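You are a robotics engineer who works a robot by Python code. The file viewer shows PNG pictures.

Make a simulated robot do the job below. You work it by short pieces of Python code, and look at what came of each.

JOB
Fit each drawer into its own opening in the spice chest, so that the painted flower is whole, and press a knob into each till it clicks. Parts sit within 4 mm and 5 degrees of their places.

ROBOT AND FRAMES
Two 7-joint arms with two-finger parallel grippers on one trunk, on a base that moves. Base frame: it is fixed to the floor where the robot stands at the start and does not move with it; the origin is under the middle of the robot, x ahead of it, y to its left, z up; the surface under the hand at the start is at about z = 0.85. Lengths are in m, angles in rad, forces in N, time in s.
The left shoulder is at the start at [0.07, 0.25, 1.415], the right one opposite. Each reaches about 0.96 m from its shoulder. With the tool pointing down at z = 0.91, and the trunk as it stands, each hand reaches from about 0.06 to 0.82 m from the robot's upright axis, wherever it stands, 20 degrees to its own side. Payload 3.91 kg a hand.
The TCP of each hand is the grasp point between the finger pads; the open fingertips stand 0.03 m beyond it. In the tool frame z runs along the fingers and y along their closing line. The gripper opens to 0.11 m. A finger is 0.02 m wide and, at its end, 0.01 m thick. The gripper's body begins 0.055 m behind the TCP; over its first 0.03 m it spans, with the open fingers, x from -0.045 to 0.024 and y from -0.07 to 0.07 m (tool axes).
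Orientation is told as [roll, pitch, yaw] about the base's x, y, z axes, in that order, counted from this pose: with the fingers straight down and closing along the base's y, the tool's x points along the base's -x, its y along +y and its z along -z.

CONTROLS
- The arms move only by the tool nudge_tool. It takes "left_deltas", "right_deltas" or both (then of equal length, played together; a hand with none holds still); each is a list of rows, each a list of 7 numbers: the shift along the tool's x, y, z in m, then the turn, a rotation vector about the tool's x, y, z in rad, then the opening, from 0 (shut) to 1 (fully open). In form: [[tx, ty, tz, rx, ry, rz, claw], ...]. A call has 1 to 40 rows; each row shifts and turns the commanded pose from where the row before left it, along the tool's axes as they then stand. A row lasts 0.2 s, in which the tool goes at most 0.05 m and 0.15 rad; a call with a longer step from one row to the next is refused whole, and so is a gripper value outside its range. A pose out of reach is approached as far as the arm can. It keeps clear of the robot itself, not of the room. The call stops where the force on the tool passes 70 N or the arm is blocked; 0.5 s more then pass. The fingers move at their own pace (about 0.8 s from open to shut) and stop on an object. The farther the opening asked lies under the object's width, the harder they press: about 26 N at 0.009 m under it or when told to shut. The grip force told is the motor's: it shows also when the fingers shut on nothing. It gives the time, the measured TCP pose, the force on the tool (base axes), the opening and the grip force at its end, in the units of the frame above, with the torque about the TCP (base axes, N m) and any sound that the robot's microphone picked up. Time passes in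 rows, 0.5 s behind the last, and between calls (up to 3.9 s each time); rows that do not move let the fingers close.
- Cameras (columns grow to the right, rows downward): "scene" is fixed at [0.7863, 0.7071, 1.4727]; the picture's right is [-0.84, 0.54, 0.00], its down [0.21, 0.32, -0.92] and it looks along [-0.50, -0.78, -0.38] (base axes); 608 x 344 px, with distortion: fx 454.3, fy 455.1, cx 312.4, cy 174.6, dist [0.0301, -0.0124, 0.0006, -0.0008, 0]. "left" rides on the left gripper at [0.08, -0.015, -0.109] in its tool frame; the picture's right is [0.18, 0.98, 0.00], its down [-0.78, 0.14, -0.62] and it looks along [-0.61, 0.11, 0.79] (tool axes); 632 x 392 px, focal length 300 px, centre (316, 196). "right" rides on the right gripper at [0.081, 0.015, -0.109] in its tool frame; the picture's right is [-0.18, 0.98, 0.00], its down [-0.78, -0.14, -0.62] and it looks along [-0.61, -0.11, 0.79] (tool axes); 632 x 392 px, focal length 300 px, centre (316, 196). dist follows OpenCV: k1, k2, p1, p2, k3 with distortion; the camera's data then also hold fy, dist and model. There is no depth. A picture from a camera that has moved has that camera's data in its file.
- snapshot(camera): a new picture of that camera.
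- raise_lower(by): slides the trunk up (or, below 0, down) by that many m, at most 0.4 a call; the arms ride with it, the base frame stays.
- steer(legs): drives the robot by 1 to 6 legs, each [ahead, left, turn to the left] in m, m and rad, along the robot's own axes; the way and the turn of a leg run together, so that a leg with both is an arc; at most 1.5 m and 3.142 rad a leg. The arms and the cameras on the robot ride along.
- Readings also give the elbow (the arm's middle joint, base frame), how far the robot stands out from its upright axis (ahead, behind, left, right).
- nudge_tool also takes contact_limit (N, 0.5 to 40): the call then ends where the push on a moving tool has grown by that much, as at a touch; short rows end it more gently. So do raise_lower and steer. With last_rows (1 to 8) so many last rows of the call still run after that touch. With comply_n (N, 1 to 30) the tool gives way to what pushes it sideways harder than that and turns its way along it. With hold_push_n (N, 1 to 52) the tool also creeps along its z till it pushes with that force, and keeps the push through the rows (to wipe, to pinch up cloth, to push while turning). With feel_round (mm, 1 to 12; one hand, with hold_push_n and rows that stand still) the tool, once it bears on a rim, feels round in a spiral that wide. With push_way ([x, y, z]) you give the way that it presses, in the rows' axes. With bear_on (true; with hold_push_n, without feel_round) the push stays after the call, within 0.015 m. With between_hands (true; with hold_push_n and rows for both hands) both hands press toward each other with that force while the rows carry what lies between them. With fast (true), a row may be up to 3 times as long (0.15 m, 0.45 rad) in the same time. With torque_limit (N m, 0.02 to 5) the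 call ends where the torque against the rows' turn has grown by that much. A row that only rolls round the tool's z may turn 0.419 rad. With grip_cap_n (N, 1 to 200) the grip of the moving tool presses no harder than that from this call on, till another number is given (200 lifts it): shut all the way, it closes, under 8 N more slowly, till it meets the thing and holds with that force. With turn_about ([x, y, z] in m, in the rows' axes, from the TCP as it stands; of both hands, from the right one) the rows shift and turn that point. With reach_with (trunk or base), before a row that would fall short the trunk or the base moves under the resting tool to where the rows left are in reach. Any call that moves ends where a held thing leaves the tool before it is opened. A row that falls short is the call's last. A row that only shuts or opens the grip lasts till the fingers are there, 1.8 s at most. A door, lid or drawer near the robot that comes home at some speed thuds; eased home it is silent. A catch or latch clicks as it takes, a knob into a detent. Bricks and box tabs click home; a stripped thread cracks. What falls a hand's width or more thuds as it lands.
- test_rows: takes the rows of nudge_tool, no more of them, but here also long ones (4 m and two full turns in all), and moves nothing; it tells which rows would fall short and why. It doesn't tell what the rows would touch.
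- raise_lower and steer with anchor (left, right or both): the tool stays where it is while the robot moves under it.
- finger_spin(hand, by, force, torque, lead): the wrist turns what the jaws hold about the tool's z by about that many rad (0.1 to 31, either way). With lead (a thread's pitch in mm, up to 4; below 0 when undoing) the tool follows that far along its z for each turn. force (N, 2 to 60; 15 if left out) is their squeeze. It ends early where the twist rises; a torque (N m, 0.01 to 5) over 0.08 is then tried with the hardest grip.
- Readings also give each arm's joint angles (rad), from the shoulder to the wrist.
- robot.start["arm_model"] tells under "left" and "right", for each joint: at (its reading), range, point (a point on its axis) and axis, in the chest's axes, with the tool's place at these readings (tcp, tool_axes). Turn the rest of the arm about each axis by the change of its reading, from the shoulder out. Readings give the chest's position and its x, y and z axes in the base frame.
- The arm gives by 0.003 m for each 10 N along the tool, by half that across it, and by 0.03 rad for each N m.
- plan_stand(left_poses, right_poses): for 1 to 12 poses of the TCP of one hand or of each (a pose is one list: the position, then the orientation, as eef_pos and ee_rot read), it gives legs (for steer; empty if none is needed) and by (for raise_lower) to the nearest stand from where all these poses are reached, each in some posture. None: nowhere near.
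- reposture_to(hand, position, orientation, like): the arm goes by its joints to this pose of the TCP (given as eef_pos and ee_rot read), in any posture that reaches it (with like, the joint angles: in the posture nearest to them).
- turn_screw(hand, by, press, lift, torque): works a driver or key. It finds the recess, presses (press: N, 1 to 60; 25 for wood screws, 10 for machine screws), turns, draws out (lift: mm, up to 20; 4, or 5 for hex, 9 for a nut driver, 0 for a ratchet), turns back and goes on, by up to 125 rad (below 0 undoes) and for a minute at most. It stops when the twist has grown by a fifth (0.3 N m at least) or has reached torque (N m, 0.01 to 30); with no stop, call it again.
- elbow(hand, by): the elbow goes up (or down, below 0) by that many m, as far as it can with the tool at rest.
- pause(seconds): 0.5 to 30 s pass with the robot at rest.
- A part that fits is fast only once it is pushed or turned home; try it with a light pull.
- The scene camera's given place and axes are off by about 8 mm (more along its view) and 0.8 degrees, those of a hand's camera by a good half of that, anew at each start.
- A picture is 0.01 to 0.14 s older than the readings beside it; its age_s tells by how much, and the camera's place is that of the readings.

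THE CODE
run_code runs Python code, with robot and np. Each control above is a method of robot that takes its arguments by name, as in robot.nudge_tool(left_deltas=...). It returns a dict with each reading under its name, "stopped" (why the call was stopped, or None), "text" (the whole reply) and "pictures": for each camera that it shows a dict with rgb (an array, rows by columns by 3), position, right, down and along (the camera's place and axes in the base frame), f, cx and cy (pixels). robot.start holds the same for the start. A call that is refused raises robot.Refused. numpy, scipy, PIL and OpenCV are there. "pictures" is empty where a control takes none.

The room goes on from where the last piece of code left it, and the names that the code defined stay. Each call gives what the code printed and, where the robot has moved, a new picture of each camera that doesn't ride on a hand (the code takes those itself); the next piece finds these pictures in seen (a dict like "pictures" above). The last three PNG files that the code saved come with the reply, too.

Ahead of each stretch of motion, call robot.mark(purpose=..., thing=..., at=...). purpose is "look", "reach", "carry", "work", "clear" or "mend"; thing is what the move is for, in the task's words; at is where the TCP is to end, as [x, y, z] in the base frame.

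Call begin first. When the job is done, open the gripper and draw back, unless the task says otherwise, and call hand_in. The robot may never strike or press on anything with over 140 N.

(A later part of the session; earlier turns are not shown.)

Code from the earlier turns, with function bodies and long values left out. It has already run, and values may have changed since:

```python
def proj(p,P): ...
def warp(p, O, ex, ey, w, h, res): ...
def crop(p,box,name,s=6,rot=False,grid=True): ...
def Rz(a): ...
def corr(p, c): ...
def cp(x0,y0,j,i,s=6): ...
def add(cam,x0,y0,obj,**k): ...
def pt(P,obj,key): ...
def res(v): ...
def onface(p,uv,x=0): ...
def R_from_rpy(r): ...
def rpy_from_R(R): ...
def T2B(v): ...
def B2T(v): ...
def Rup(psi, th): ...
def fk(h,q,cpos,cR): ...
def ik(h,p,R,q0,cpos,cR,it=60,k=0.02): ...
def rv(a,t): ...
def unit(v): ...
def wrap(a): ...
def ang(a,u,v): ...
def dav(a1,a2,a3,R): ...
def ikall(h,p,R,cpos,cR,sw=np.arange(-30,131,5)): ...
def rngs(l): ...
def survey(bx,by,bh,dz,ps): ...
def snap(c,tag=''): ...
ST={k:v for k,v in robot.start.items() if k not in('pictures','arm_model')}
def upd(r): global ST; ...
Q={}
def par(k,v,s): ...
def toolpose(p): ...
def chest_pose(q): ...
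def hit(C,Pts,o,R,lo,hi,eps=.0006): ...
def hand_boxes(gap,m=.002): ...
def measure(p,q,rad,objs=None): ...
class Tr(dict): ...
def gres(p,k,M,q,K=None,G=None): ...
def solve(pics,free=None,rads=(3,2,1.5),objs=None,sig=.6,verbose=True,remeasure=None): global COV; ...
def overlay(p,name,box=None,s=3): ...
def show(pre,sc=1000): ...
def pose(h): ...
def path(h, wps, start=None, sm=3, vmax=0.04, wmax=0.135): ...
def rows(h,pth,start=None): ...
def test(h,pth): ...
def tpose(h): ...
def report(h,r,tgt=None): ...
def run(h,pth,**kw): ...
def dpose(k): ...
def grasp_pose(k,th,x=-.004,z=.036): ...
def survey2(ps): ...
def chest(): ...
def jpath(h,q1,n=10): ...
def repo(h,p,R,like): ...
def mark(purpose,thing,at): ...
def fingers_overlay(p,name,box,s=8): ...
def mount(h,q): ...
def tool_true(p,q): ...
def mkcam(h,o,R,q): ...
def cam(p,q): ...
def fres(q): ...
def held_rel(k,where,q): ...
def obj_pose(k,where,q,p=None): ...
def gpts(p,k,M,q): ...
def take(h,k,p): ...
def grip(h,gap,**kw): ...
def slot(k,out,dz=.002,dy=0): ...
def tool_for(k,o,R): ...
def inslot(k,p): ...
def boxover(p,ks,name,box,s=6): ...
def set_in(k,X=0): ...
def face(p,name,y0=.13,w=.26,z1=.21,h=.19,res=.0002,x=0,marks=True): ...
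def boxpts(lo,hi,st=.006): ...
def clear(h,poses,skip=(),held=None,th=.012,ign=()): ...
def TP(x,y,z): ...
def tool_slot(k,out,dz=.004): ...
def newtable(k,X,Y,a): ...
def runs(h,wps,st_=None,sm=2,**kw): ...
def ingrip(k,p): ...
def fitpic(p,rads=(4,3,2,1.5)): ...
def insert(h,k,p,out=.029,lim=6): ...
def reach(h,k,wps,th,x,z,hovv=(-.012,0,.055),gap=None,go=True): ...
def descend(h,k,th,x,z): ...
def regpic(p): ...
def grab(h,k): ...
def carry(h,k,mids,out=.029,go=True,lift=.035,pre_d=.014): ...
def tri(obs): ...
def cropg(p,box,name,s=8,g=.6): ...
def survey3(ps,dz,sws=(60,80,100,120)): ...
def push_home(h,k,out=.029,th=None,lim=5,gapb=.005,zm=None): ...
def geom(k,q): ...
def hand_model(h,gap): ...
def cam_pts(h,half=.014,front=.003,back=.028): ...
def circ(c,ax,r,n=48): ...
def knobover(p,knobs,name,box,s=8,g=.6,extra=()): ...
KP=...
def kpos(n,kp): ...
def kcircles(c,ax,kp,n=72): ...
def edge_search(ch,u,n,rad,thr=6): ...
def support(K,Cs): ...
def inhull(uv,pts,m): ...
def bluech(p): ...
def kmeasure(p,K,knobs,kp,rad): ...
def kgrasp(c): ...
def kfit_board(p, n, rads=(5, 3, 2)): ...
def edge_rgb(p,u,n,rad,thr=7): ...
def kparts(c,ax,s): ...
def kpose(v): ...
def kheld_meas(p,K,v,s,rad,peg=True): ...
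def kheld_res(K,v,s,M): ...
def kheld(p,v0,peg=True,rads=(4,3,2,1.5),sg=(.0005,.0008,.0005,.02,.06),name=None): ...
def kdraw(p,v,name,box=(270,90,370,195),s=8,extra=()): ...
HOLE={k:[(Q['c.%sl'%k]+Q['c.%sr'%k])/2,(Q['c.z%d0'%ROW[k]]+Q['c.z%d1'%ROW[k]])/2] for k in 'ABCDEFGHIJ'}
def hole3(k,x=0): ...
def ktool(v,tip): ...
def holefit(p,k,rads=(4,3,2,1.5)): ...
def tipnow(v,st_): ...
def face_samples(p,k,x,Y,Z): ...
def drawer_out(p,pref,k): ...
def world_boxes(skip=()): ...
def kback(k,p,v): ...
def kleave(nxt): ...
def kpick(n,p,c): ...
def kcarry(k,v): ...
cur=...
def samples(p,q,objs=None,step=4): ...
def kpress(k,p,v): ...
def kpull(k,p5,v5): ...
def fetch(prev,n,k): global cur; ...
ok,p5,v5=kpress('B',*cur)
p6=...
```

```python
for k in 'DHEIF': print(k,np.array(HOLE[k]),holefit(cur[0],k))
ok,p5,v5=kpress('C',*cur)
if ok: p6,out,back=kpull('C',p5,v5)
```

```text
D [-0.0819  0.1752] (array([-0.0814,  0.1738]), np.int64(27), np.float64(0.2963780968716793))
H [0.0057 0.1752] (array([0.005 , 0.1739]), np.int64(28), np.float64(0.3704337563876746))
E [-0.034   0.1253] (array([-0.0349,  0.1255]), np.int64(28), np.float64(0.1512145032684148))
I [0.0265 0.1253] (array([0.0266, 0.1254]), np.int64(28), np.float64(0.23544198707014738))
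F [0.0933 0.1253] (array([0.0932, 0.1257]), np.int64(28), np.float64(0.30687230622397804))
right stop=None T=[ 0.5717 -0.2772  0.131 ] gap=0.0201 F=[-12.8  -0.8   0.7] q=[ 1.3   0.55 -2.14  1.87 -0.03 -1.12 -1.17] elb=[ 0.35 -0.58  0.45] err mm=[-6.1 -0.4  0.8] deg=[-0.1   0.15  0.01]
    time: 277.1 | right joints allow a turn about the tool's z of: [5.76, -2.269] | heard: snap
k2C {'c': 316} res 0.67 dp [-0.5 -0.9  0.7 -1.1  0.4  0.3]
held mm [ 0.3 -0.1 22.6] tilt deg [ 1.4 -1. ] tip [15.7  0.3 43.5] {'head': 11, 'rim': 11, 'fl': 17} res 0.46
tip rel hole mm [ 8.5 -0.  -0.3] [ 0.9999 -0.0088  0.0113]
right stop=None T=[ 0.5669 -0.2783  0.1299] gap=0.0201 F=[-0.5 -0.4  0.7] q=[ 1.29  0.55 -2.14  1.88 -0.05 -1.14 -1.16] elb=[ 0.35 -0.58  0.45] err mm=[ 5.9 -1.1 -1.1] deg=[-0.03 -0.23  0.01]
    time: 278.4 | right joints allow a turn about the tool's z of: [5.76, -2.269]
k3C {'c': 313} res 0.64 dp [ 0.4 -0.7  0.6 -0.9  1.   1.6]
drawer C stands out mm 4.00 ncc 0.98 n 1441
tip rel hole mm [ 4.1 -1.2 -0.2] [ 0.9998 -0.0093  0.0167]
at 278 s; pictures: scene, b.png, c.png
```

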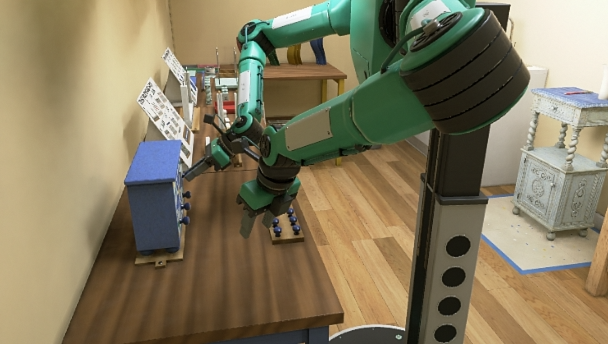

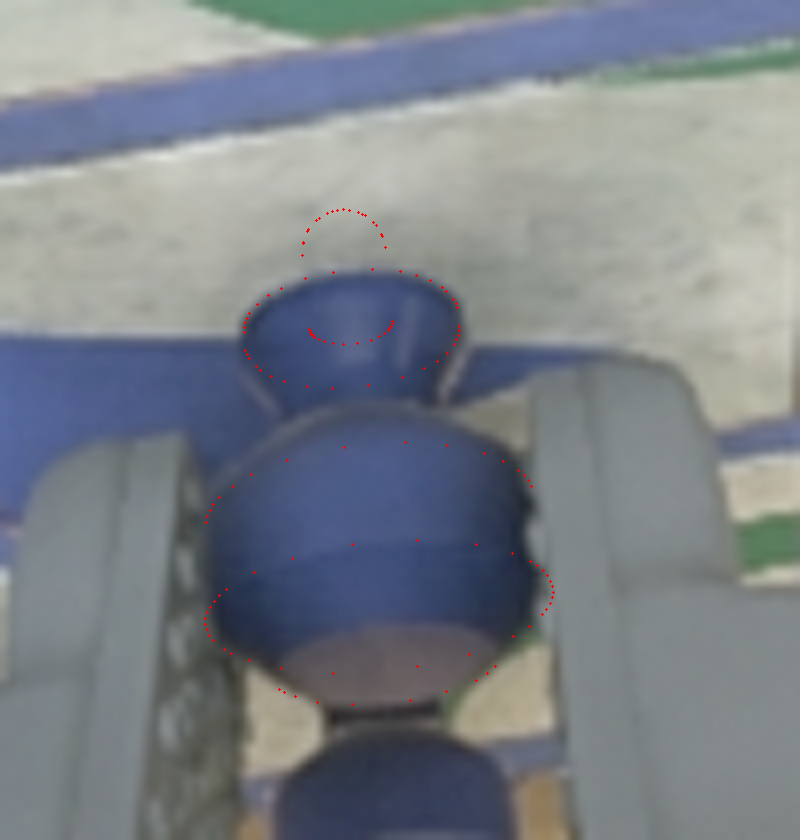

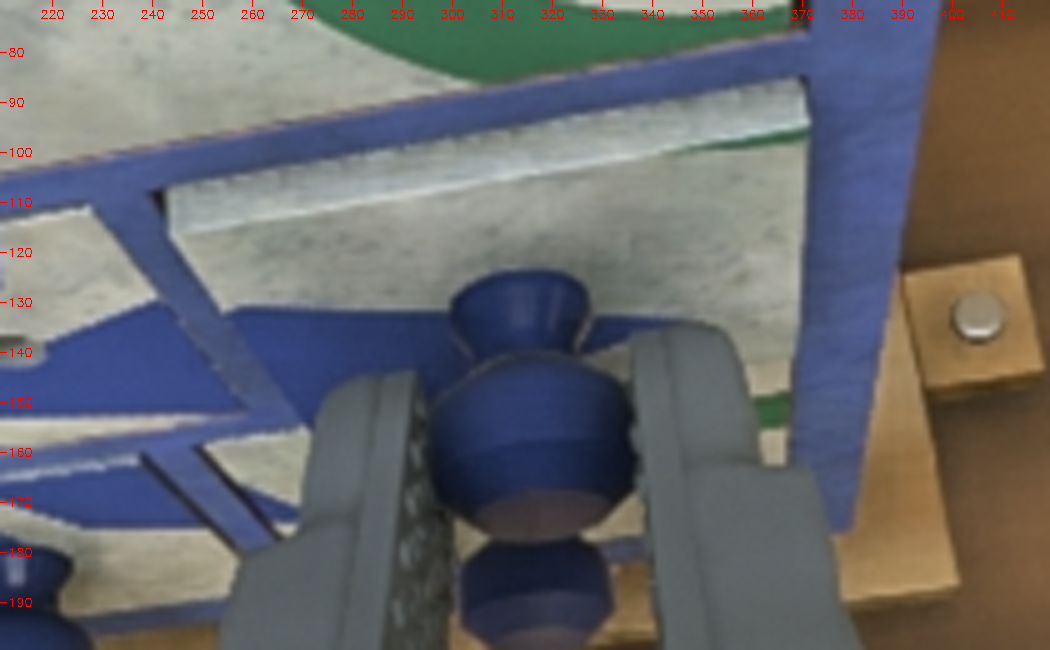

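```python
HOLE['E']=[-.0349,.1255]; HOLE['I']=[.0266,.1254]; HOLE['F']=[.0932,.1255]; HOLE['D']=[-.0814,.1739]; HOLE['H']=[.005,.1739]; HOLE['G'][1]=.1739
def cycle(prev,n,k):
    global ok,p5,v5,p6,out,back
    ok=False; fetch(prev,n,k)
    if cur is None: return
    t_,d_=tipnow(cur[1],tool_true(cur[0],Q)); e=t_-[-.009,*HOLE[k]]
    if np.abs(e).max()>.0045 or np.abs(cur[1][3:]).max()>.09: print('look first'); return
    ok,p5,v5=kpress(k,*cur)
    if ok: p6,out,back=kpull(k,p5,v5)
cycle('C',(0,2),'E')
```

```text
right stop=None T=[ 0.5714 -0.2774  0.1307] gap=0.0201 F=[-2.4 -0.9 -0.1] q=[ 1.29  0.55 -2.14  1.87 -0.04 -1.13 -1.16] elb=[ 0.35 -0.58  0.45] err mm=[-2.1  0.2  0.6] deg=[-0.05  0.09  0.1 ]
    time: 279.4 | right joints allow a turn about the tool's z of: [5.76, -2.269]
clearance {} of 20
right stop=None T=[ 0.5728 -0.2772  0.1305] gap=0.0363 F=[ 0.3 -0.1  0.1] q=[ 1.29  0.55 -2.14  1.87 -0.04 -1.13 -1.17] elb=[ 0.35 -0.58  0.45] err mm=[ 1.4  0.2 -0.2] deg=[-0.03 -0.06  0.01]
    time: 280.2 | right joints allow a turn about the tool's z of: [5.76, -2.269]
right stop=None T=[ 0.3752 -0.2031  0.0658] gap=0.0363 F=[-0.1  0.1 -0.6] q=[ 1.02  0.61 -1.78  1.75  1.64 -0.98 -1.42] elb=[ 0.3  -0.59  0.38] err mm=[ 0.1 -0.3  1. ] deg=[-0.14  0.    0.2 ]
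    time: 284.5 | right joints allow a turn about the tool's z of: [4.887, -1.571]
knob (0, 2) shift mm [-0.7  1.   1.8] pts 295 66 res 0.22
right stop=None T=[ 0.3693 -0.197   0.0433] gap=0.0363 F=[-0.1 -0.3 -0.4] q=[ 0.98  0.59 -1.79  1.71  1.62 -0.95 -1.43] elb=[ 0.3  -0.58  0.36] err mm=[-0.7 -0.4  0.5] deg=[-0.14  0.    0.2 ]
    time: 285.6 | right joints allow a turn about the tool's z of: [4.887, -1.571]
knob (0, 2) shift mm [-1.   0.8  1.4] pts 221 68 res 0.31
grip point in tool mm [ 0.3 -0.4 22.5]
right stop=None T=[ 0.3689 -0.1975  0.0431] gap=0.0202 F=[-0.5 -0.3  1.2] q=[ 0.98  0.59 -1.79  1.72  1.62 -0.95 -1.43] elb=[ 0.3  -0.58  0.36]
    time: 286.2 | right joints allow a turn about the tool's z of: [4.887, -1.571]
held mm [-0.1  0.1 22.8] tilt deg [0.5 0.2] tip [14.9 -0.  43.9] {'head': 11, 'rim': 14, 'fl': 17} res 0.37
clearance {} of 22
right stop=None T=[ 0.5554 -0.222   0.1294] gap=0.0202 F=[0.8 0.5 1.1] q=[ 1.32  0.39 -2.2   1.87  0.03 -1.25 -1.07] elb=[ 0.38 -0.52  0.46] err mm=[ 0.9  0.1 -1.7] deg=[ 0.04  0.28 -0.04]
    time: 290.7 | right joints allow a turn about the tool's z of: [5.585, -2.269]
kE {'c': 364} res 0.42 dp [-0.  -0.4  0.6 -0.2 -0.2  0.1]
held mm [-0.1 -0.  22.9] tilt deg [ 0.8 -0.1] tip [15.1  0.  44. ] {'head': 12, 'rim': 11, 'fl': 16, 'peg': 19} res 0.36
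hole [-0.0349  0.1255] (array([-0.0348,  0.1254]), np.int64(28), np.float64(0.2935208009106987))
tip rel hole mm [-7.2  1.  -1.6] [ 1.     -0.0064  0.0003]
right stop=None T=[ 0.571  -0.2227  0.1305] gap=0.0202 F=[-10.1   0.9   0.7] q=[ 1.34  0.39 -2.19  1.83  0.05 -1.2  -1.09] elb=[ 0.38 -0.53  0.46] err mm=[-6.9 -0.6 -0.2] deg=[-0.07  0.07  0.07]
    time: 293.2 | right joints allow a turn about the tool's z of: [5.585, -2.269] | heard: snap
k2E {'c': 353} res 0.43 dp [ 0.5 -0.5  0.4 -0.5  0.1  0.1]
held mm [-0.1 -0.  23.1] tilt deg [ 1.3 -0.1] tip [15.2  0.  44. ] {'head': 13, 'rim': 8, 'fl': 17} res 0.38
tip rel hole mm [ 8.5  0.1 -0.3] [1.     0.0011 0.0067]
right stop=None T=[ 0.5672 -0.2224  0.1314] gap=0.0202 F=[1.3 1.8 0. ] q=[ 1.33  0.39 -2.2   1.85  0.04 -1.22 -1.09] elb=[ 0.39 -0.53  0.46] err mm=[5.3 0.4 0.9] deg=[ 0.   -0.29  0.  ]
    time: 295.0 | right joints allow a turn about the tool's z of: [5.585, -2.269]
k3E {'c': 351} res 0.40 dp [-0.4 -0.4  0.9  0.2  0.3 -0.5]
drawer E stands out mm 3.50 ncc 1.00 n 485
tip rel hole mm [ 5.   0.1 -0.2] [0.9999 0.0021 0.0113]
at 295 s; pictures: scene, a.png, b.png, c.png
```

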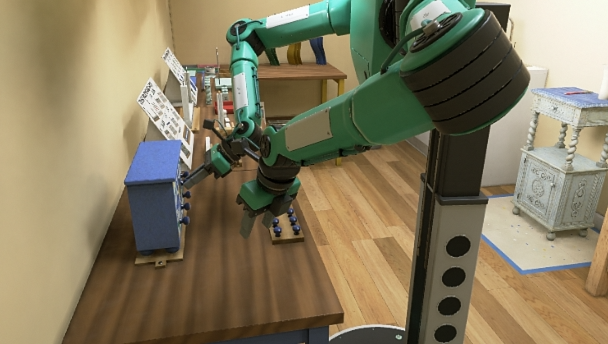

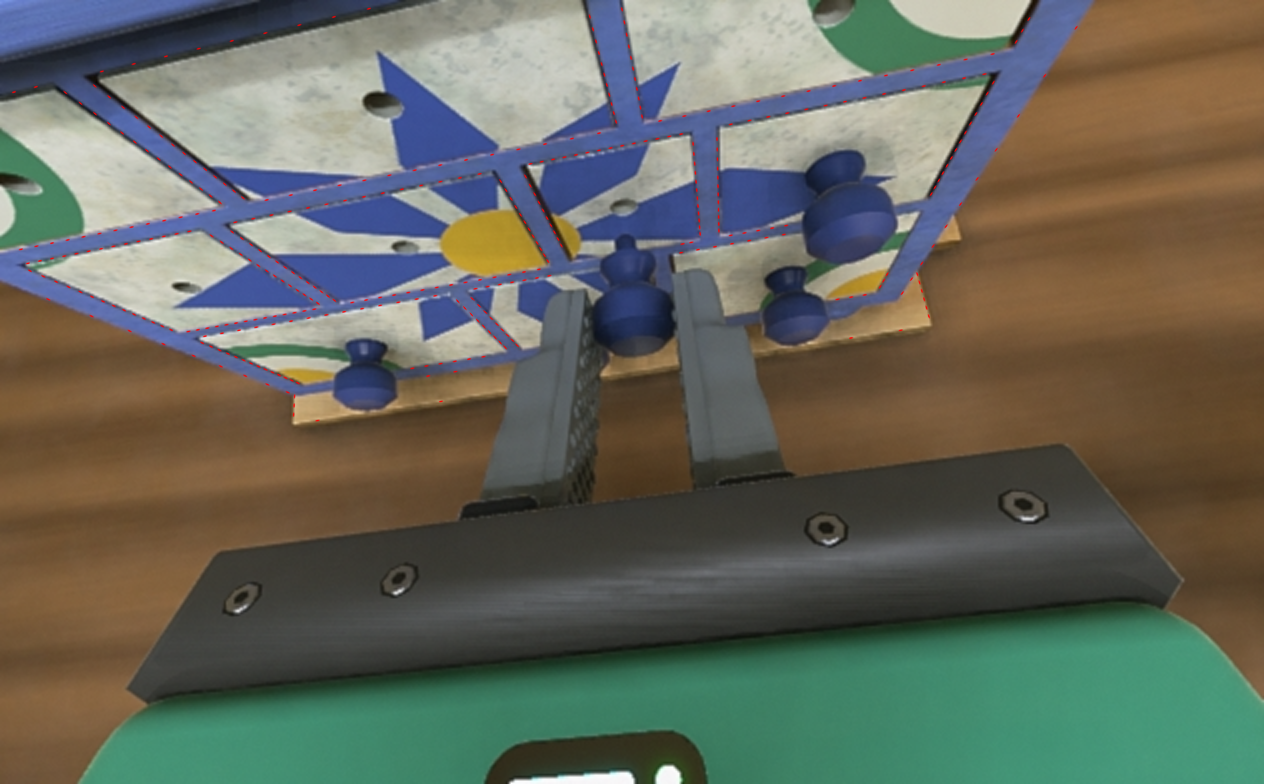

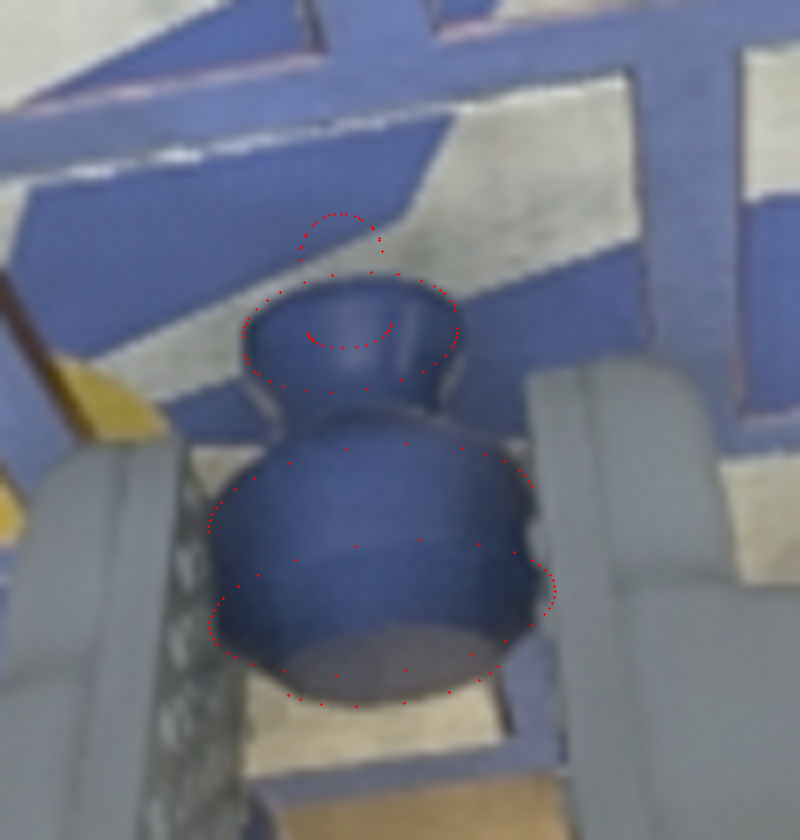

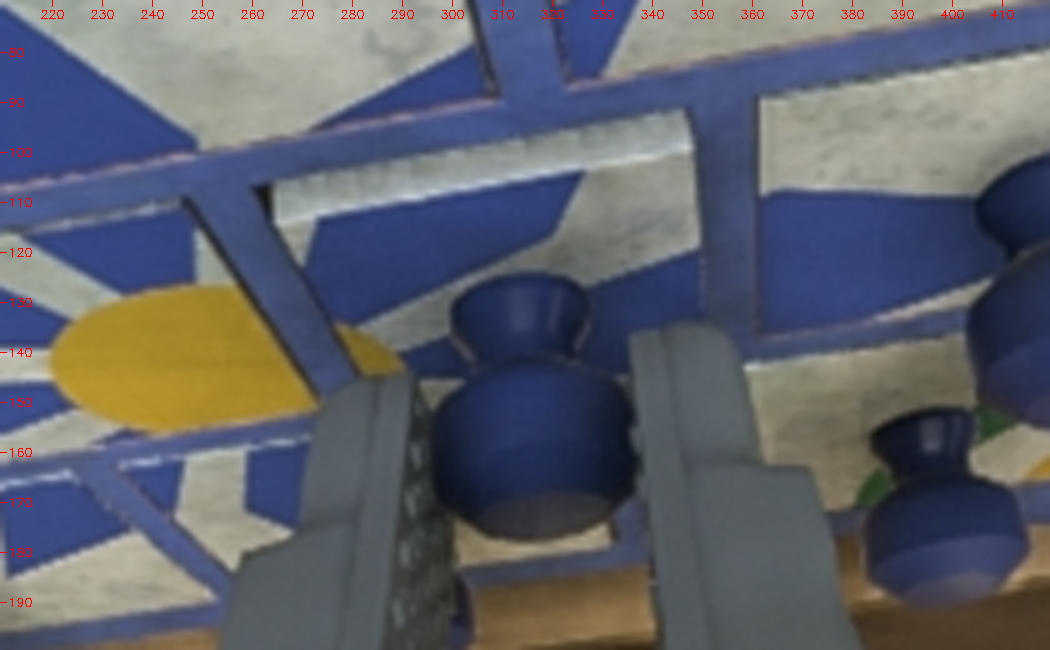

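```python
cycle('E',(1,2),'I')
```

```text
right stop=None T=[ 0.5706 -0.2229  0.1304] gap=0.0202 F=[-2.2  3.9 -0.3] q=[ 1.33  0.39 -2.19  1.84  0.04 -1.21 -1.09] elb=[ 0.38 -0.52  0.46] err mm=[-2.7 -0.6 -0.5] deg=[0.08 0.08 0.04]
    time: 296.0 | right joints allow a turn about the tool's z of: [5.585, -2.269]
clearance {} of 20
right stop=None T=[ 0.5705 -0.2229  0.1306] gap=0.0364 F=[ 0.2 -0.3 -0.2] q=[ 1.34  0.39 -2.19  1.84  0.04 -1.21 -1.09] elb=[ 0.38 -0.52  0.46] err mm=[-0.1 -0.   0.2] deg=[-0.14  0.17  0.04]
    time: 297.4 | right joints allow a turn about the tool's z of: [5.585, -2.269]
right stop=None T=[ 0.328  -0.2039  0.0638] gap=0.0364 F=[ 0.2  0.2 -0.4] q=[ 1.    0.66 -1.84  1.87  1.54 -0.91 -1.32] elb=[ 0.28 -0.6   0.38] err mm=[ 2.8 -1.1 -1. ] deg=[ 0.13 -0.5  -0.08]
    time: 301.9 | right joints allow a turn about the tool's z of: [4.189, -1.571]
knob (1, 2) shift mm [-0.5  0.9  0.8] pts 217 66 res 0.22
right stop=None T=[ 0.3196 -0.1956  0.0421] gap=0.0364 F=[-1.1  0.3  0.2] q=[ 0.96  0.63 -1.85  1.83  1.53 -0.88 -1.33] elb=[ 0.28 -0.6   0.36] err mm=[-0.6  0.9  0.3] deg=[ 0.12  0.04 -0.01]
    time: 303.5 | right joints allow a turn about the tool's z of: [4.363, -1.571]
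knob (1, 2) shift mm [-1.4  1.3  0.6] pts 181 71 res 0.28
grip point in tool mm [ 0.4  0.6 22.2]
right stop=None T=[ 0.3193 -0.1949  0.0427] gap=0.0204 F=[ 0.9  0.7 -0.5] q=[ 0.96  0.63 -1.85  1.83  1.52 -0.89 -1.33] elb=[ 0.29 -0.59  0.36]
    time: 304.5 | right joints allow a turn about the tool's z of: [4.363, -1.571]
held mm [-0.3 -0.  21.8] tilt deg [ 0.5 -1.9] tip [14.8  0.9 43. ] {'head': 11, 'rim': 15, 'fl': 17} res 0.33
clearance {} of 22
right stop=None T=[ 0.5563 -0.1624  0.1296] gap=0.0204 F=[0.3 0.  0.1] q=[ 1.31  0.26 -2.18  1.82  0.08 -1.29 -1.08] elb=[ 0.4  -0.48  0.44] err mm=[ 0.9 -1.  -1. ] deg=[-0.11 -0.06 -0.08]
    time: 309.3 | right joints allow a turn about the tool's z of: [5.236, -2.269]
kI {'c': 335} res 0.37 dp [-0.1 -0.2  0.1 -0.5 -0.2  0.8]
held mm [-0.2 -0.  21.7] tilt deg [ 0.6 -2. ] tip [14.9  0.9 42.8] {'head': 11, 'rim': 10, 'fl': 18, 'peg': 20} res 0.32
hole [0.0266 0.1254] (array([0.0269, 0.1254]), np.int64(28), np.float64(0.24167526857468397))
tip rel hole mm [-8.2 -1.3 -0.9] [ 1.     -0.0044  0.0012]
right stop=None T=[ 0.5732 -0.1612  0.13  ] gap=0.0204 F=[-12.3   1.7  -1.5] q=[ 1.32  0.25 -2.17  1.77  0.1  -1.24 -1.1 ] elb=[ 0.4  -0.48  0.45] err mm=[-5.8 -0.1  0.1] deg=[-0.16  0.47 -0.17]
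    time: 311.8 | right joints allow a turn about the tool's z of: [5.061, -2.269] | heard: snap
k2I {'c': 313} res 0.35 dp [-0.2 -0.1  0.4 -1.1  1.8  0.9]
held mm [-0.  -0.1 21.4] tilt deg [-0.2 -1.8] tip [14.8  0.7 42.8] {'head': 11, 'rim': 9, 'fl': 18} res 0.42
tip rel hole mm [ 8.8 -0.1 -1.2] [ 0.9998 -0.0011 -0.0198]
right stop=None T=[ 0.5685 -0.1607  0.1303] gap=0.0204 F=[ 0.4 -0.8 -0.4] q=[ 1.31  0.26 -2.17  1.79  0.09 -1.26 -1.09] elb=[ 0.4  -0.48  0.45] err mm=[5.7 0.6 0.3] deg=[ 0.02 -0.46 -0.06]
    time: 313.1 | right joints allow a turn about the tool's z of: [5.236, -2.269]
k3I {'c': 301} res 0.33 dp [-0.1  1.   0.2 -1.   0.1  0.8]
drawer I stands out mm 4.00 ncc 0.99 n 2075
tip rel hole mm [ 4.4 -0.8 -0.4] [ 0.9999 -0.0016 -0.0122]
at 313 s; pictures: scene, a.png, b.png, c.png
```

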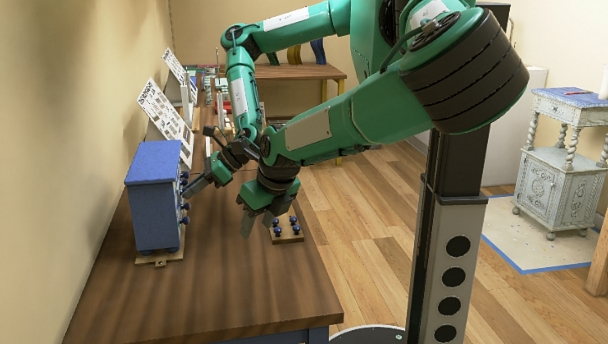

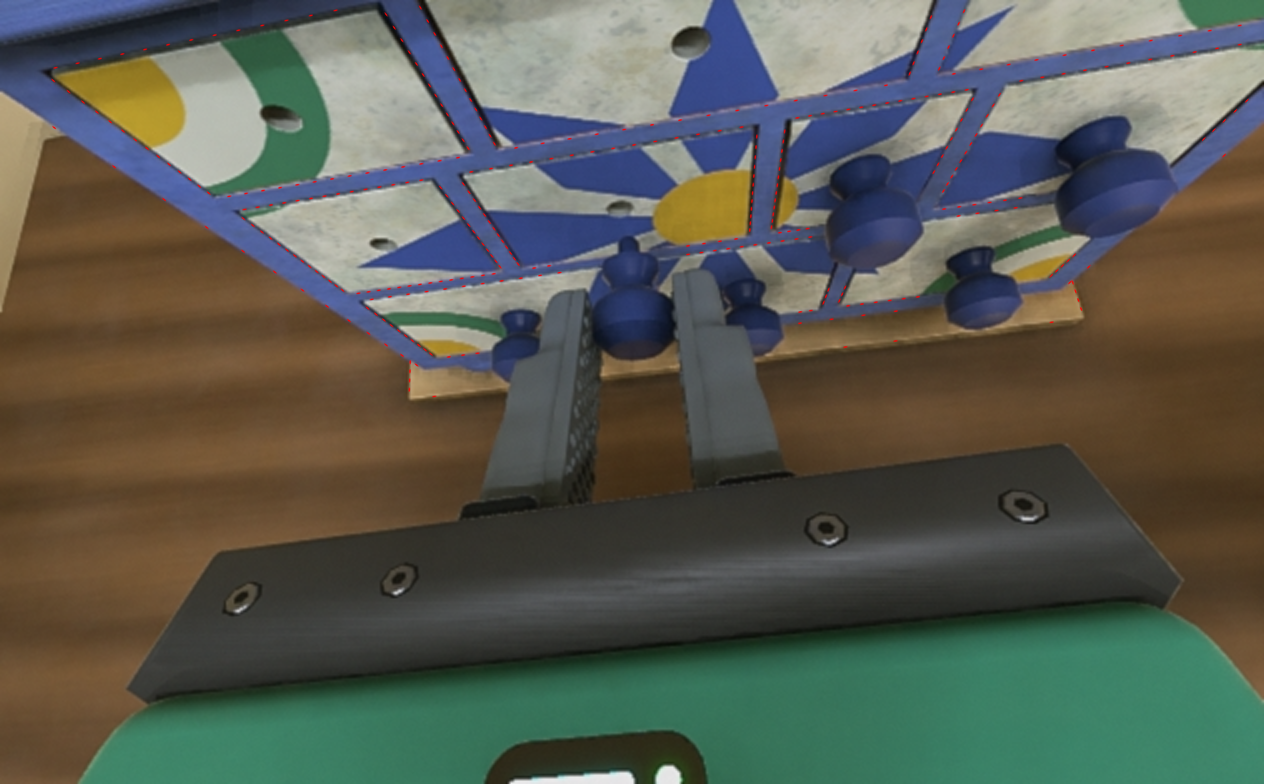

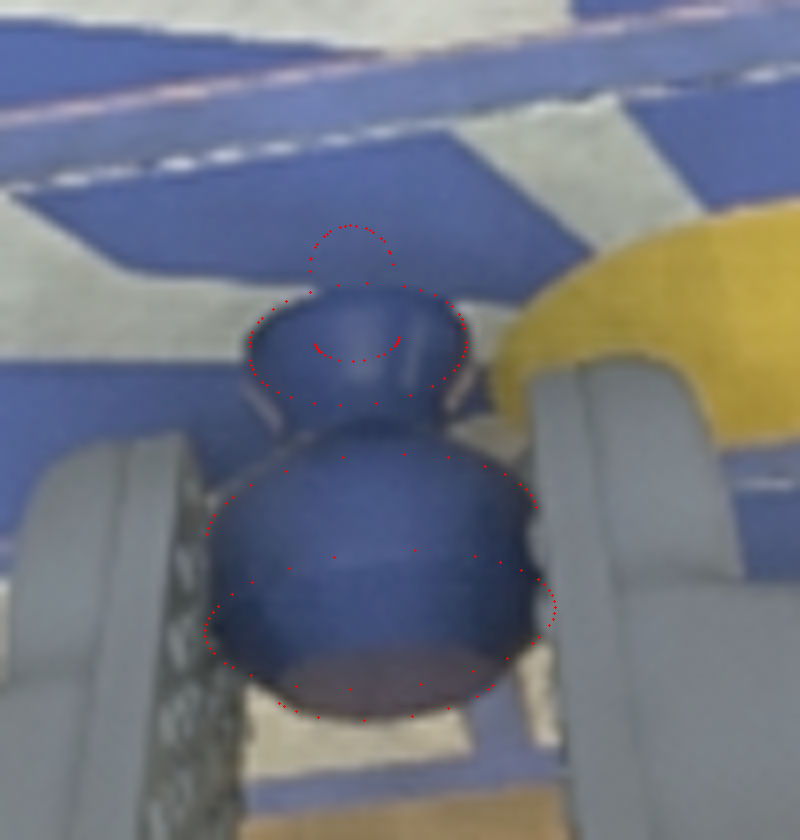

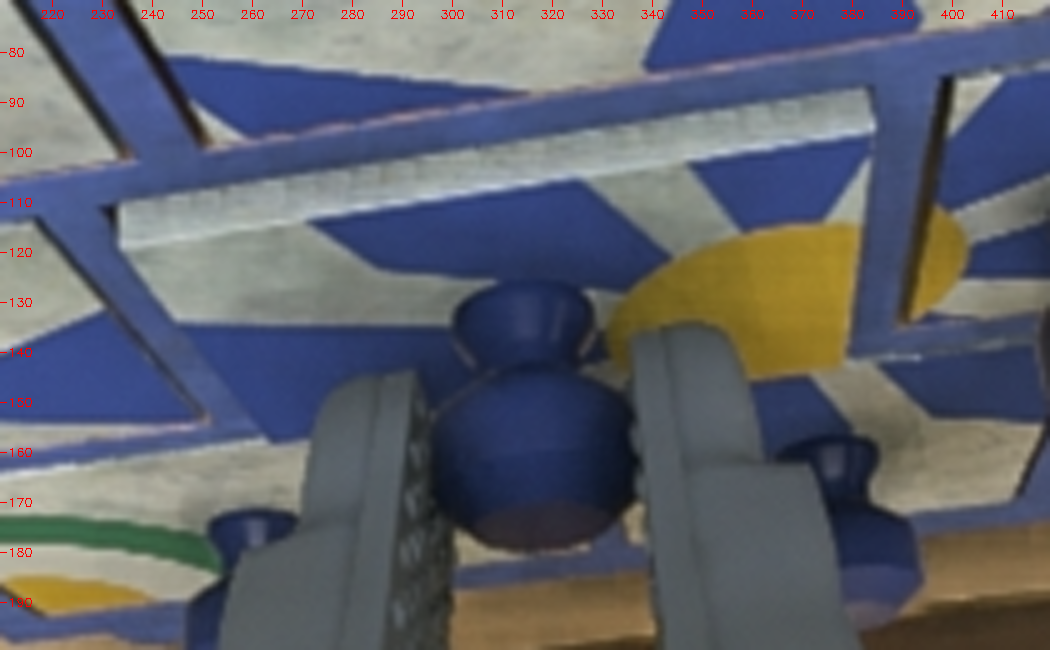

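```python
cycle('I',(0,3),'F')
```

```text
right stop=None T=[ 0.5732 -0.16    0.1308] gap=0.0204 F=[-2.4  0.4 -1. ] q=[ 1.31  0.25 -2.17  1.78  0.1  -1.25 -1.1 ] elb=[ 0.4  -0.48  0.45] err mm=[-1.2  1.8  0.3] deg=[-0.01  0.06  0.11]
    time: 314.1 | right joints allow a turn about the tool's z of: [5.061, -2.269]
clearance {} of 20
right stop=None T=[ 0.5737 -0.1606  0.1315] gap=0.0362 F=[-0.1 -0.3 -0.1] q=[ 1.32  0.25 -2.17  1.78  0.09 -1.24 -1.1 ] elb=[ 0.4  -0.48  0.45] err mm=[ 0.4 -0.6  0.7] deg=[-0.11  0.17  0.43]
    time: 315.1 | right joints allow a turn about the tool's z of: [5.061, -2.269]
right stop=None T=[ 0.3761 -0.1524  0.0646] gap=0.0362 F=[ 1.  -0.5  0.1] q=[ 0.96  0.51 -1.71  1.73  1.56 -1.01 -1.32] elb=[ 0.31 -0.56  0.35] err mm=[ 0.9  0.5 -0.2] deg=[-0.   -0.43 -0.09]
    time: 319.5 | right joints allow a turn about the tool's z of: [4.189, -1.571]
knob (0, 3) shift mm [-0.1  1.   0.8] pts 218 66 res 0.20
right stop=None T=[ 0.3685 -0.1449  0.0409] gap=0.0362 F=[ 0.  -0.6 -0.7] q=[ 0.92  0.49 -1.72  1.68  1.54 -0.99 -1.34] elb=[ 0.3  -0.55  0.33] err mm=[-2.2  1.7 -0.9] deg=[-0.01  0.11 -0.08]
    time: 320.7 | right joints allow a turn about the tool's z of: [4.363, -1.571]
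knob (0, 3) shift mm [-1.8  2.4  0.3] pts 153 62 res 0.25
grip point in tool mm [-0.2 -0.1 21.5]
right stop=None T=[ 0.3683 -0.1449  0.0411] gap=0.0203 F=[0.2 0.5 0. ] q=[ 0.92  0.49 -1.72  1.68  1.55 -0.99 -1.34] elb=[ 0.3  -0.55  0.33]
    time: 321.2 | right joints allow a turn about the tool's z of: [4.363, -1.571]
held mm [-0.2  0.  21.6] tilt deg [0.4 0.6] tip [14.9 -0.3 42.8] {'head': 13, 'rim': 15, 'fl': 17} res 0.35
clearance {} of 22
right stop=None T=[ 0.5569 -0.0976  0.1314] gap=0.0203 F=[-0.4  0.2  0.2] q=[ 1.33  0.06 -2.21  1.73  0.2  -1.36 -1.  ] elb=[ 0.42 -0.4   0.45] err mm=[ 1.5 -3.6  1. ] deg=[0.4  0.07 0.3 ]
    time: 325.7 | right joints allow a turn about the tool's z of: [5.061, -2.269]
kF {'c': 238} res 0.32 dp [-0.8  0.  -0.1 -0.2  0.6  0.8]
held mm [-0.  -0.1 21.5] tilt deg [0.7 0.1] tip [15.1 -0.1 42.6] {'head': 11, 'rim': 13, 'fl': 17, 'peg': 19} res 0.29
hole [0.0932 0.1255] (array([0.0938, 0.1255]), np.int64(28), np.float64(0.29416285600033015))
tip rel hole mm [-8.2 -3.7  0.5] [ 1.     -0.0051  0.0052]
right stop=None T=[ 0.5728 -0.0922  0.1296] gap=0.0203 F=[-12.4  -2.2   1.6] q=[ 1.34  0.05 -2.2   1.67  0.23 -1.31 -1.04] elb=[ 0.43 -0.4   0.45] err mm=[-6.1  1.4 -0.2] deg=[-0.33  0.25 -0.54]
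    time: 328.2 | right joints allow a turn about the tool's z of: [4.887, -2.269] | heard: snap
k2F {'c': 236} res 0.43 dp [-0.3  0.8  0.2  2.4  1.1 -0.5]
held mm [ 0.2 -0.1 21.5] tilt deg [ 0.1 -0.3] tip [15.1  0.  42.7] {'head': 11, 'rim': 9, 'fl': 17} res 0.41
tip rel hole mm [ 8.8  0.2 -1.2] [ 0.9998 -0.0124 -0.0142]
right stop=None T=[ 0.5695 -0.0931  0.1299] gap=0.0203 F=[-0.2 -0.1  0.4] q=[ 1.33  0.05 -2.2   1.68  0.22 -1.33 -1.03] elb=[ 0.43 -0.4   0.45] err mm=[ 7.2 -1.   0.3] deg=[ 0.07 -0.29  0.38]
    time: 329.4 | right joints allow a turn about the tool's z of: [4.887, -2.269]
k3F {'c': 226} res 0.41 dp [-0.4  0.2  0.3  0.3  0.4  0.7]
drawer F stands out mm 3.50 ncc 0.99 n 938
tip rel hole mm [ 5.3 -0.1 -1. ] [ 0.9999 -0.0105 -0.0088]
at 329 s; pictures: scene, a.png, b.png, c.png
```

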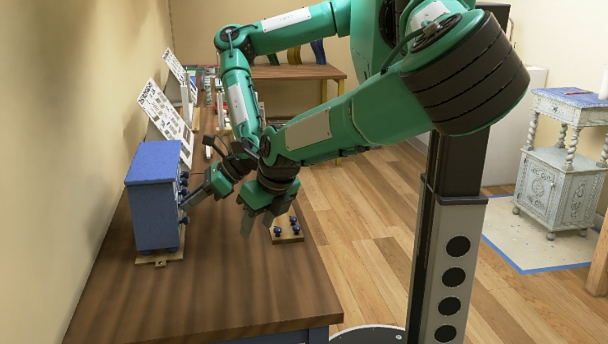

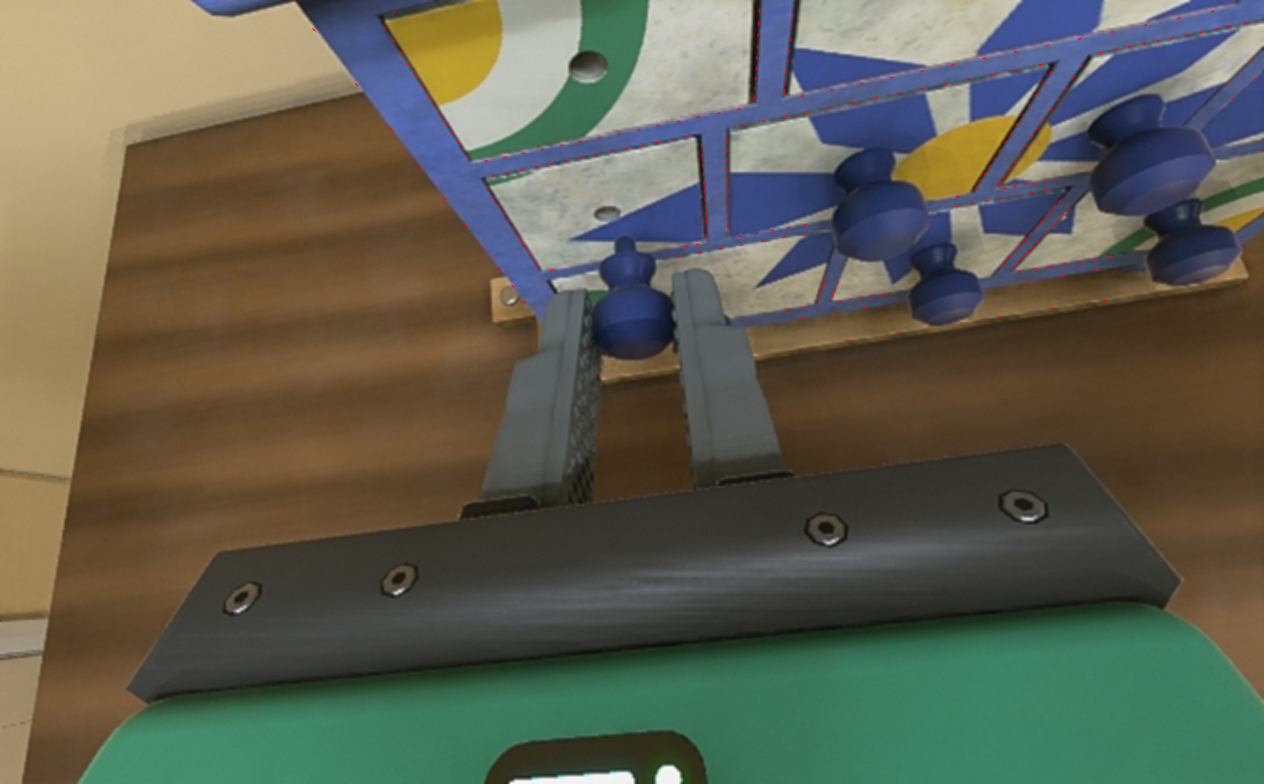

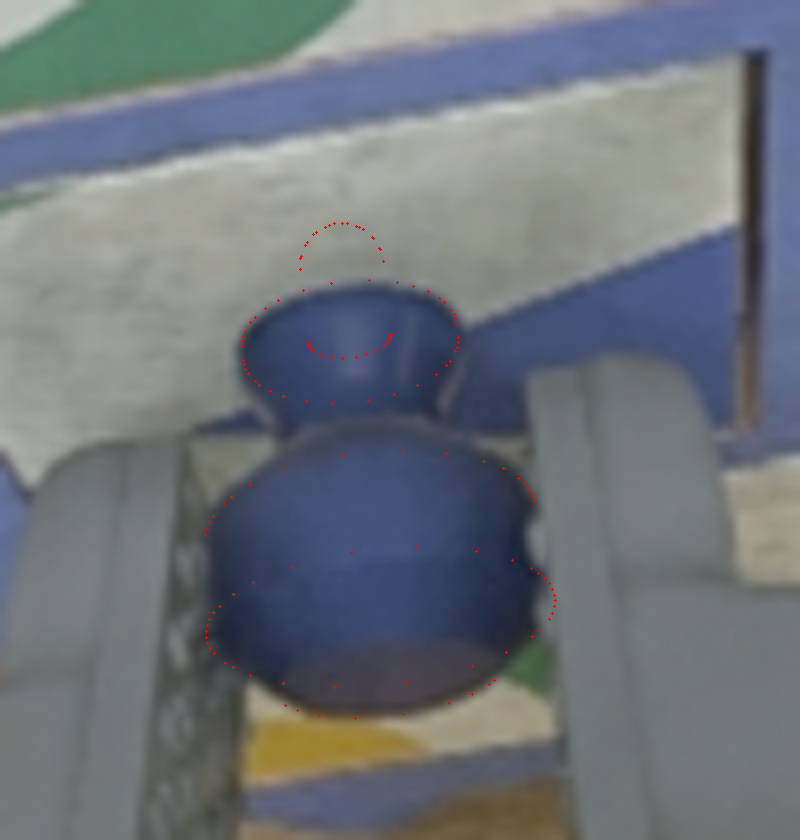

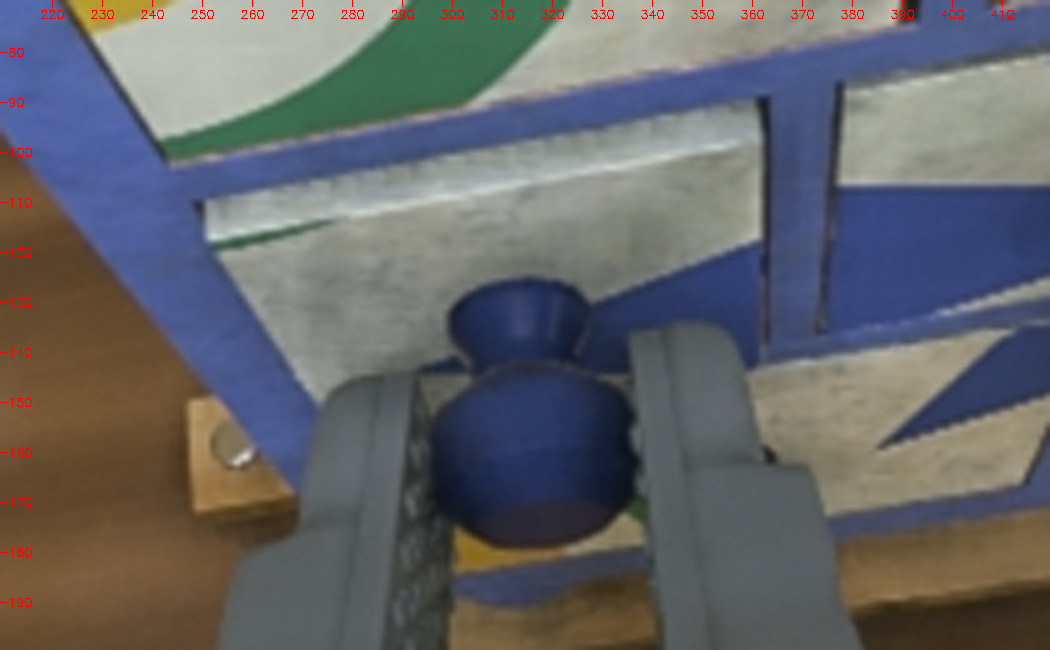

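```python
import inspect
fetch('F',(1,3),'D')
```

```text
right stop=None T=[ 0.5728 -0.0927  0.1311] gap=0.0203 F=[-3.3 -1.6  0.6] q=[ 1.34  0.05 -2.19  1.67  0.23 -1.32 -1.03] elb=[ 0.43 -0.4   0.45] err mm=[-1.5  0.7  0.7] deg=[-0.09  0.   -0.28]
    time: 330.4 | right joints allow a turn about the tool's z of: [4.887, -2.269]
clearance {} of 20
right stop=None T=[ 0.5747 -0.0907  0.131 ] gap=0.0364 F=[0.2 0.3 0.4] q=[ 1.34  0.05 -2.19  1.67  0.23 -1.32 -1.04] elb=[ 0.43 -0.4   0.45] err mm=[ 1.9  2.  -0.1] deg=[0.   0.11 0.  ]
    time: 331.2 | right joints allow a turn about the tool's z of: [4.887, -2.269]
right stop=None T=[ 0.3233 -0.156   0.0645] gap=0.0364 F=[ 0.2 -1.1 -0.2] q=[ 0.95  0.56 -1.79  1.86  1.48 -0.95 -1.23] elb=[ 0.3  -0.57  0.35] err mm=[-2.  -3.2 -0.3] deg=[-0.02  0.04  0.34]
    time: 335.6 | right joints allow a turn about the tool's z of: [4.189, -1.745]
knob (1, 3) shift mm [-1.6  0.8  0.7] pts 165 66 res 0.24
right stop=None T=[ 0.3205 -0.146   0.0409] gap=0.0364 F=[ 0.4 -0.9  0. ] q=[ 0.91  0.53 -1.8   1.8   1.46 -0.92 -1.23] elb=[ 0.29 -0.56  0.34] err mm=[ 1.2  0.8 -0.8] deg=[-0.02  0.04 -0.12]
    time: 337.1 | right joints allow a turn about the tool's z of: [4.189, -1.745]
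knob (1, 3) shift mm [-1.1  1.9  0.6] pts 155 70 res 0.23
grip point in tool mm [-1.   0.6 21.9]
right stop=None T=[ 0.3202 -0.1463  0.0412] gap=0.0205 F=[1.4 0.8 2.4] q=[ 0.91  0.53 -1.79  1.8   1.46 -0.92 -1.24] elb=[ 0.29 -0.56  0.34]
    time: 338.2 | right joints allow a turn about the tool's z of: [4.189, -1.745]
held mm [-1.   0.  22.7] tilt deg [0.3 0.7] tip [14.  -0.3 43.9] {'head': 12, 'rim': 15, 'fl': 17} res 0.25
clearance {} of 22
right stop=None T=[ 0.5543 -0.2679  0.1819] gap=0.0205 F=[-0.9  0.1  0.9] q=[ 1.41  0.54 -2.17  2.01  0.05 -1.24 -1.15] elb=[ 0.36 -0.58  0.49] err mm=[-0.8  0.7  1.9] deg=[-0.33 -0.18  0.01]
    time: 342.7 | right joints allow a turn about the tool's z of: [5.934, -2.269]
kD {'c': 239} res 0.42 dp [ 0.1 -0.8  0.7 -1.   1.6  0.4]
held mm [-0.8 -0.1 22.7] tilt deg [0.1 0.1] tip [14.1 -0.1 43.9] {'head': 10, 'rim': 11, 'fl': 17, 'peg': 19} res 0.25
hole [-0.0814  0.1739] (array([-0.0809,  0.1721]), np.int64(28), np.float64(1.418284106897333))
tip rel hole mm [-8.7  0.6  3.5] [ 0.9999 -0.0104  0.0015]
at 343 s; pictures: scene, b.png, a.png, c.png
```

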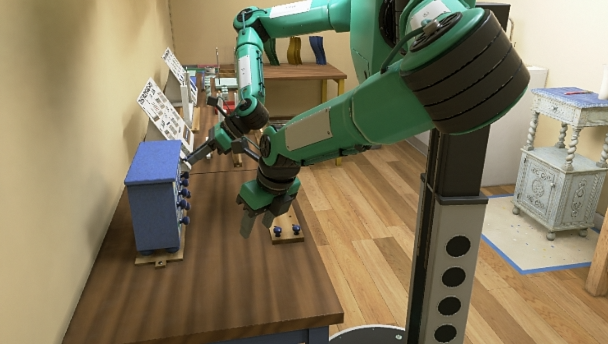

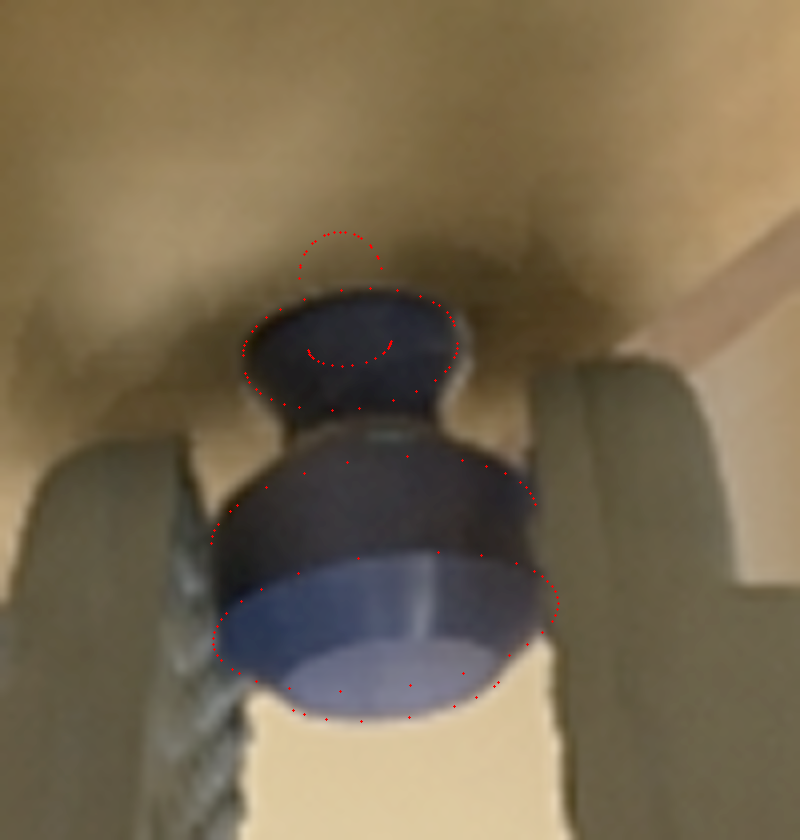

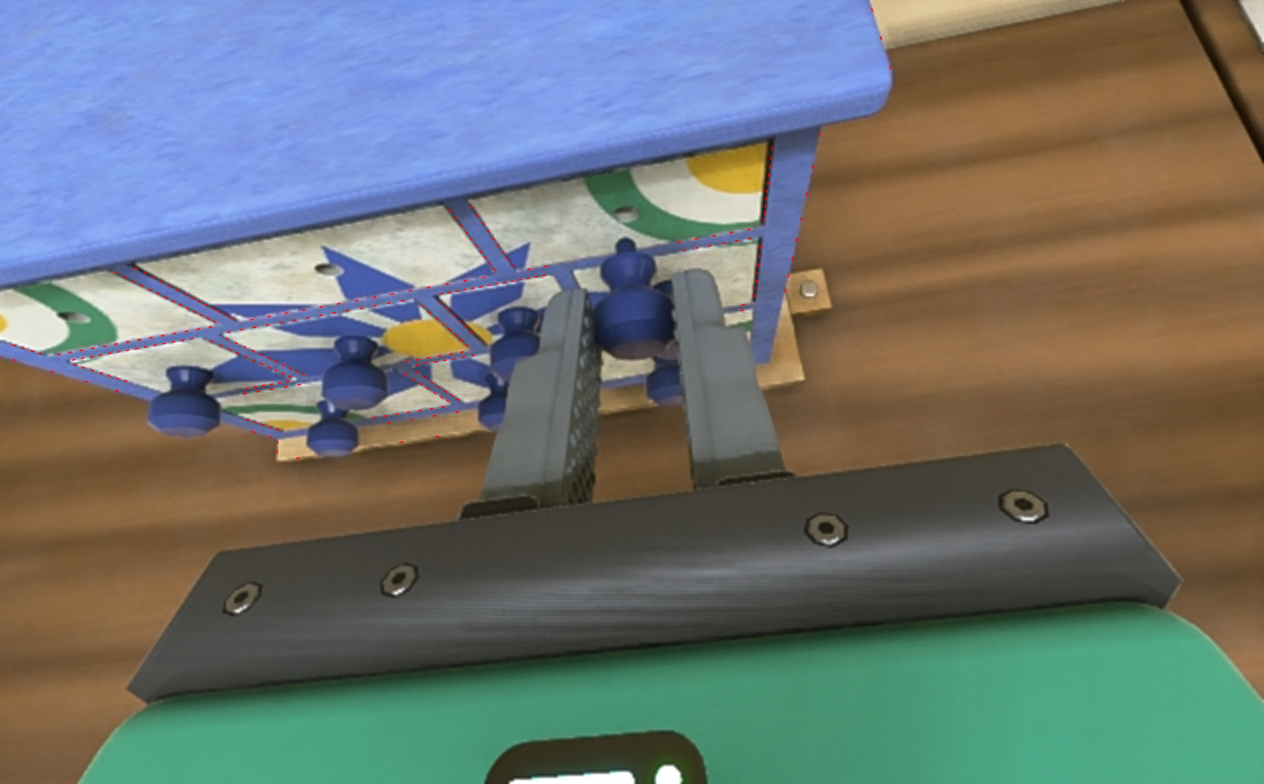

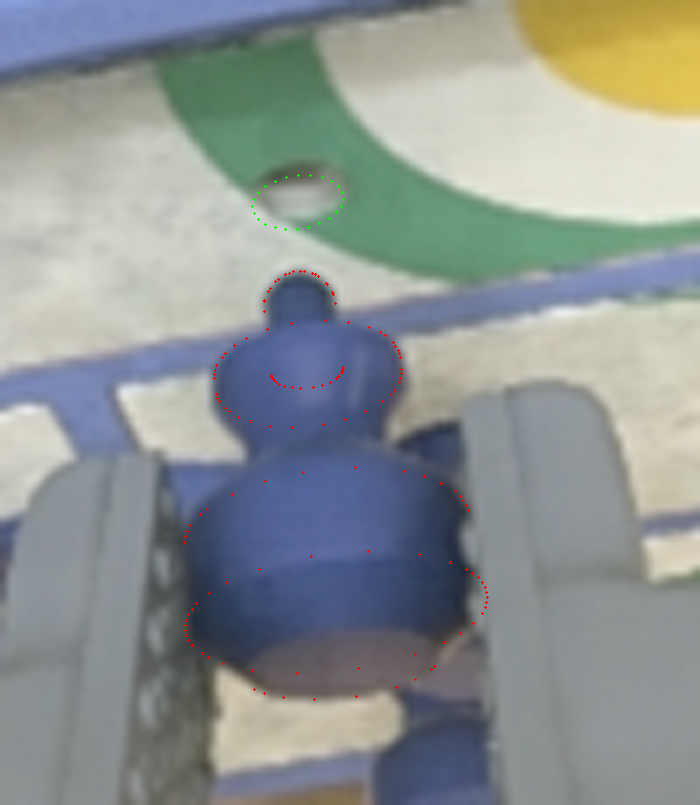

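```python
p,v=cur
o,R=chest_pose(Q); K=cam(p,Q)
for cand in ([-.0814,.1739],):
    HOLE['D']=list(cand)
    kdraw(p,v,'a.png',(292,90,336,124),20,[proj(K,circ(hole3('D'),R[:,0],.0036,36))])
print(holefit(p,'D',rads=(1.5,1.2,1.0)))
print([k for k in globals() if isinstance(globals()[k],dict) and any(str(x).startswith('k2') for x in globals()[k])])
```

```text
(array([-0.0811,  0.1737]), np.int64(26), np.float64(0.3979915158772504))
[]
at 343 s; pictures: a.png
```

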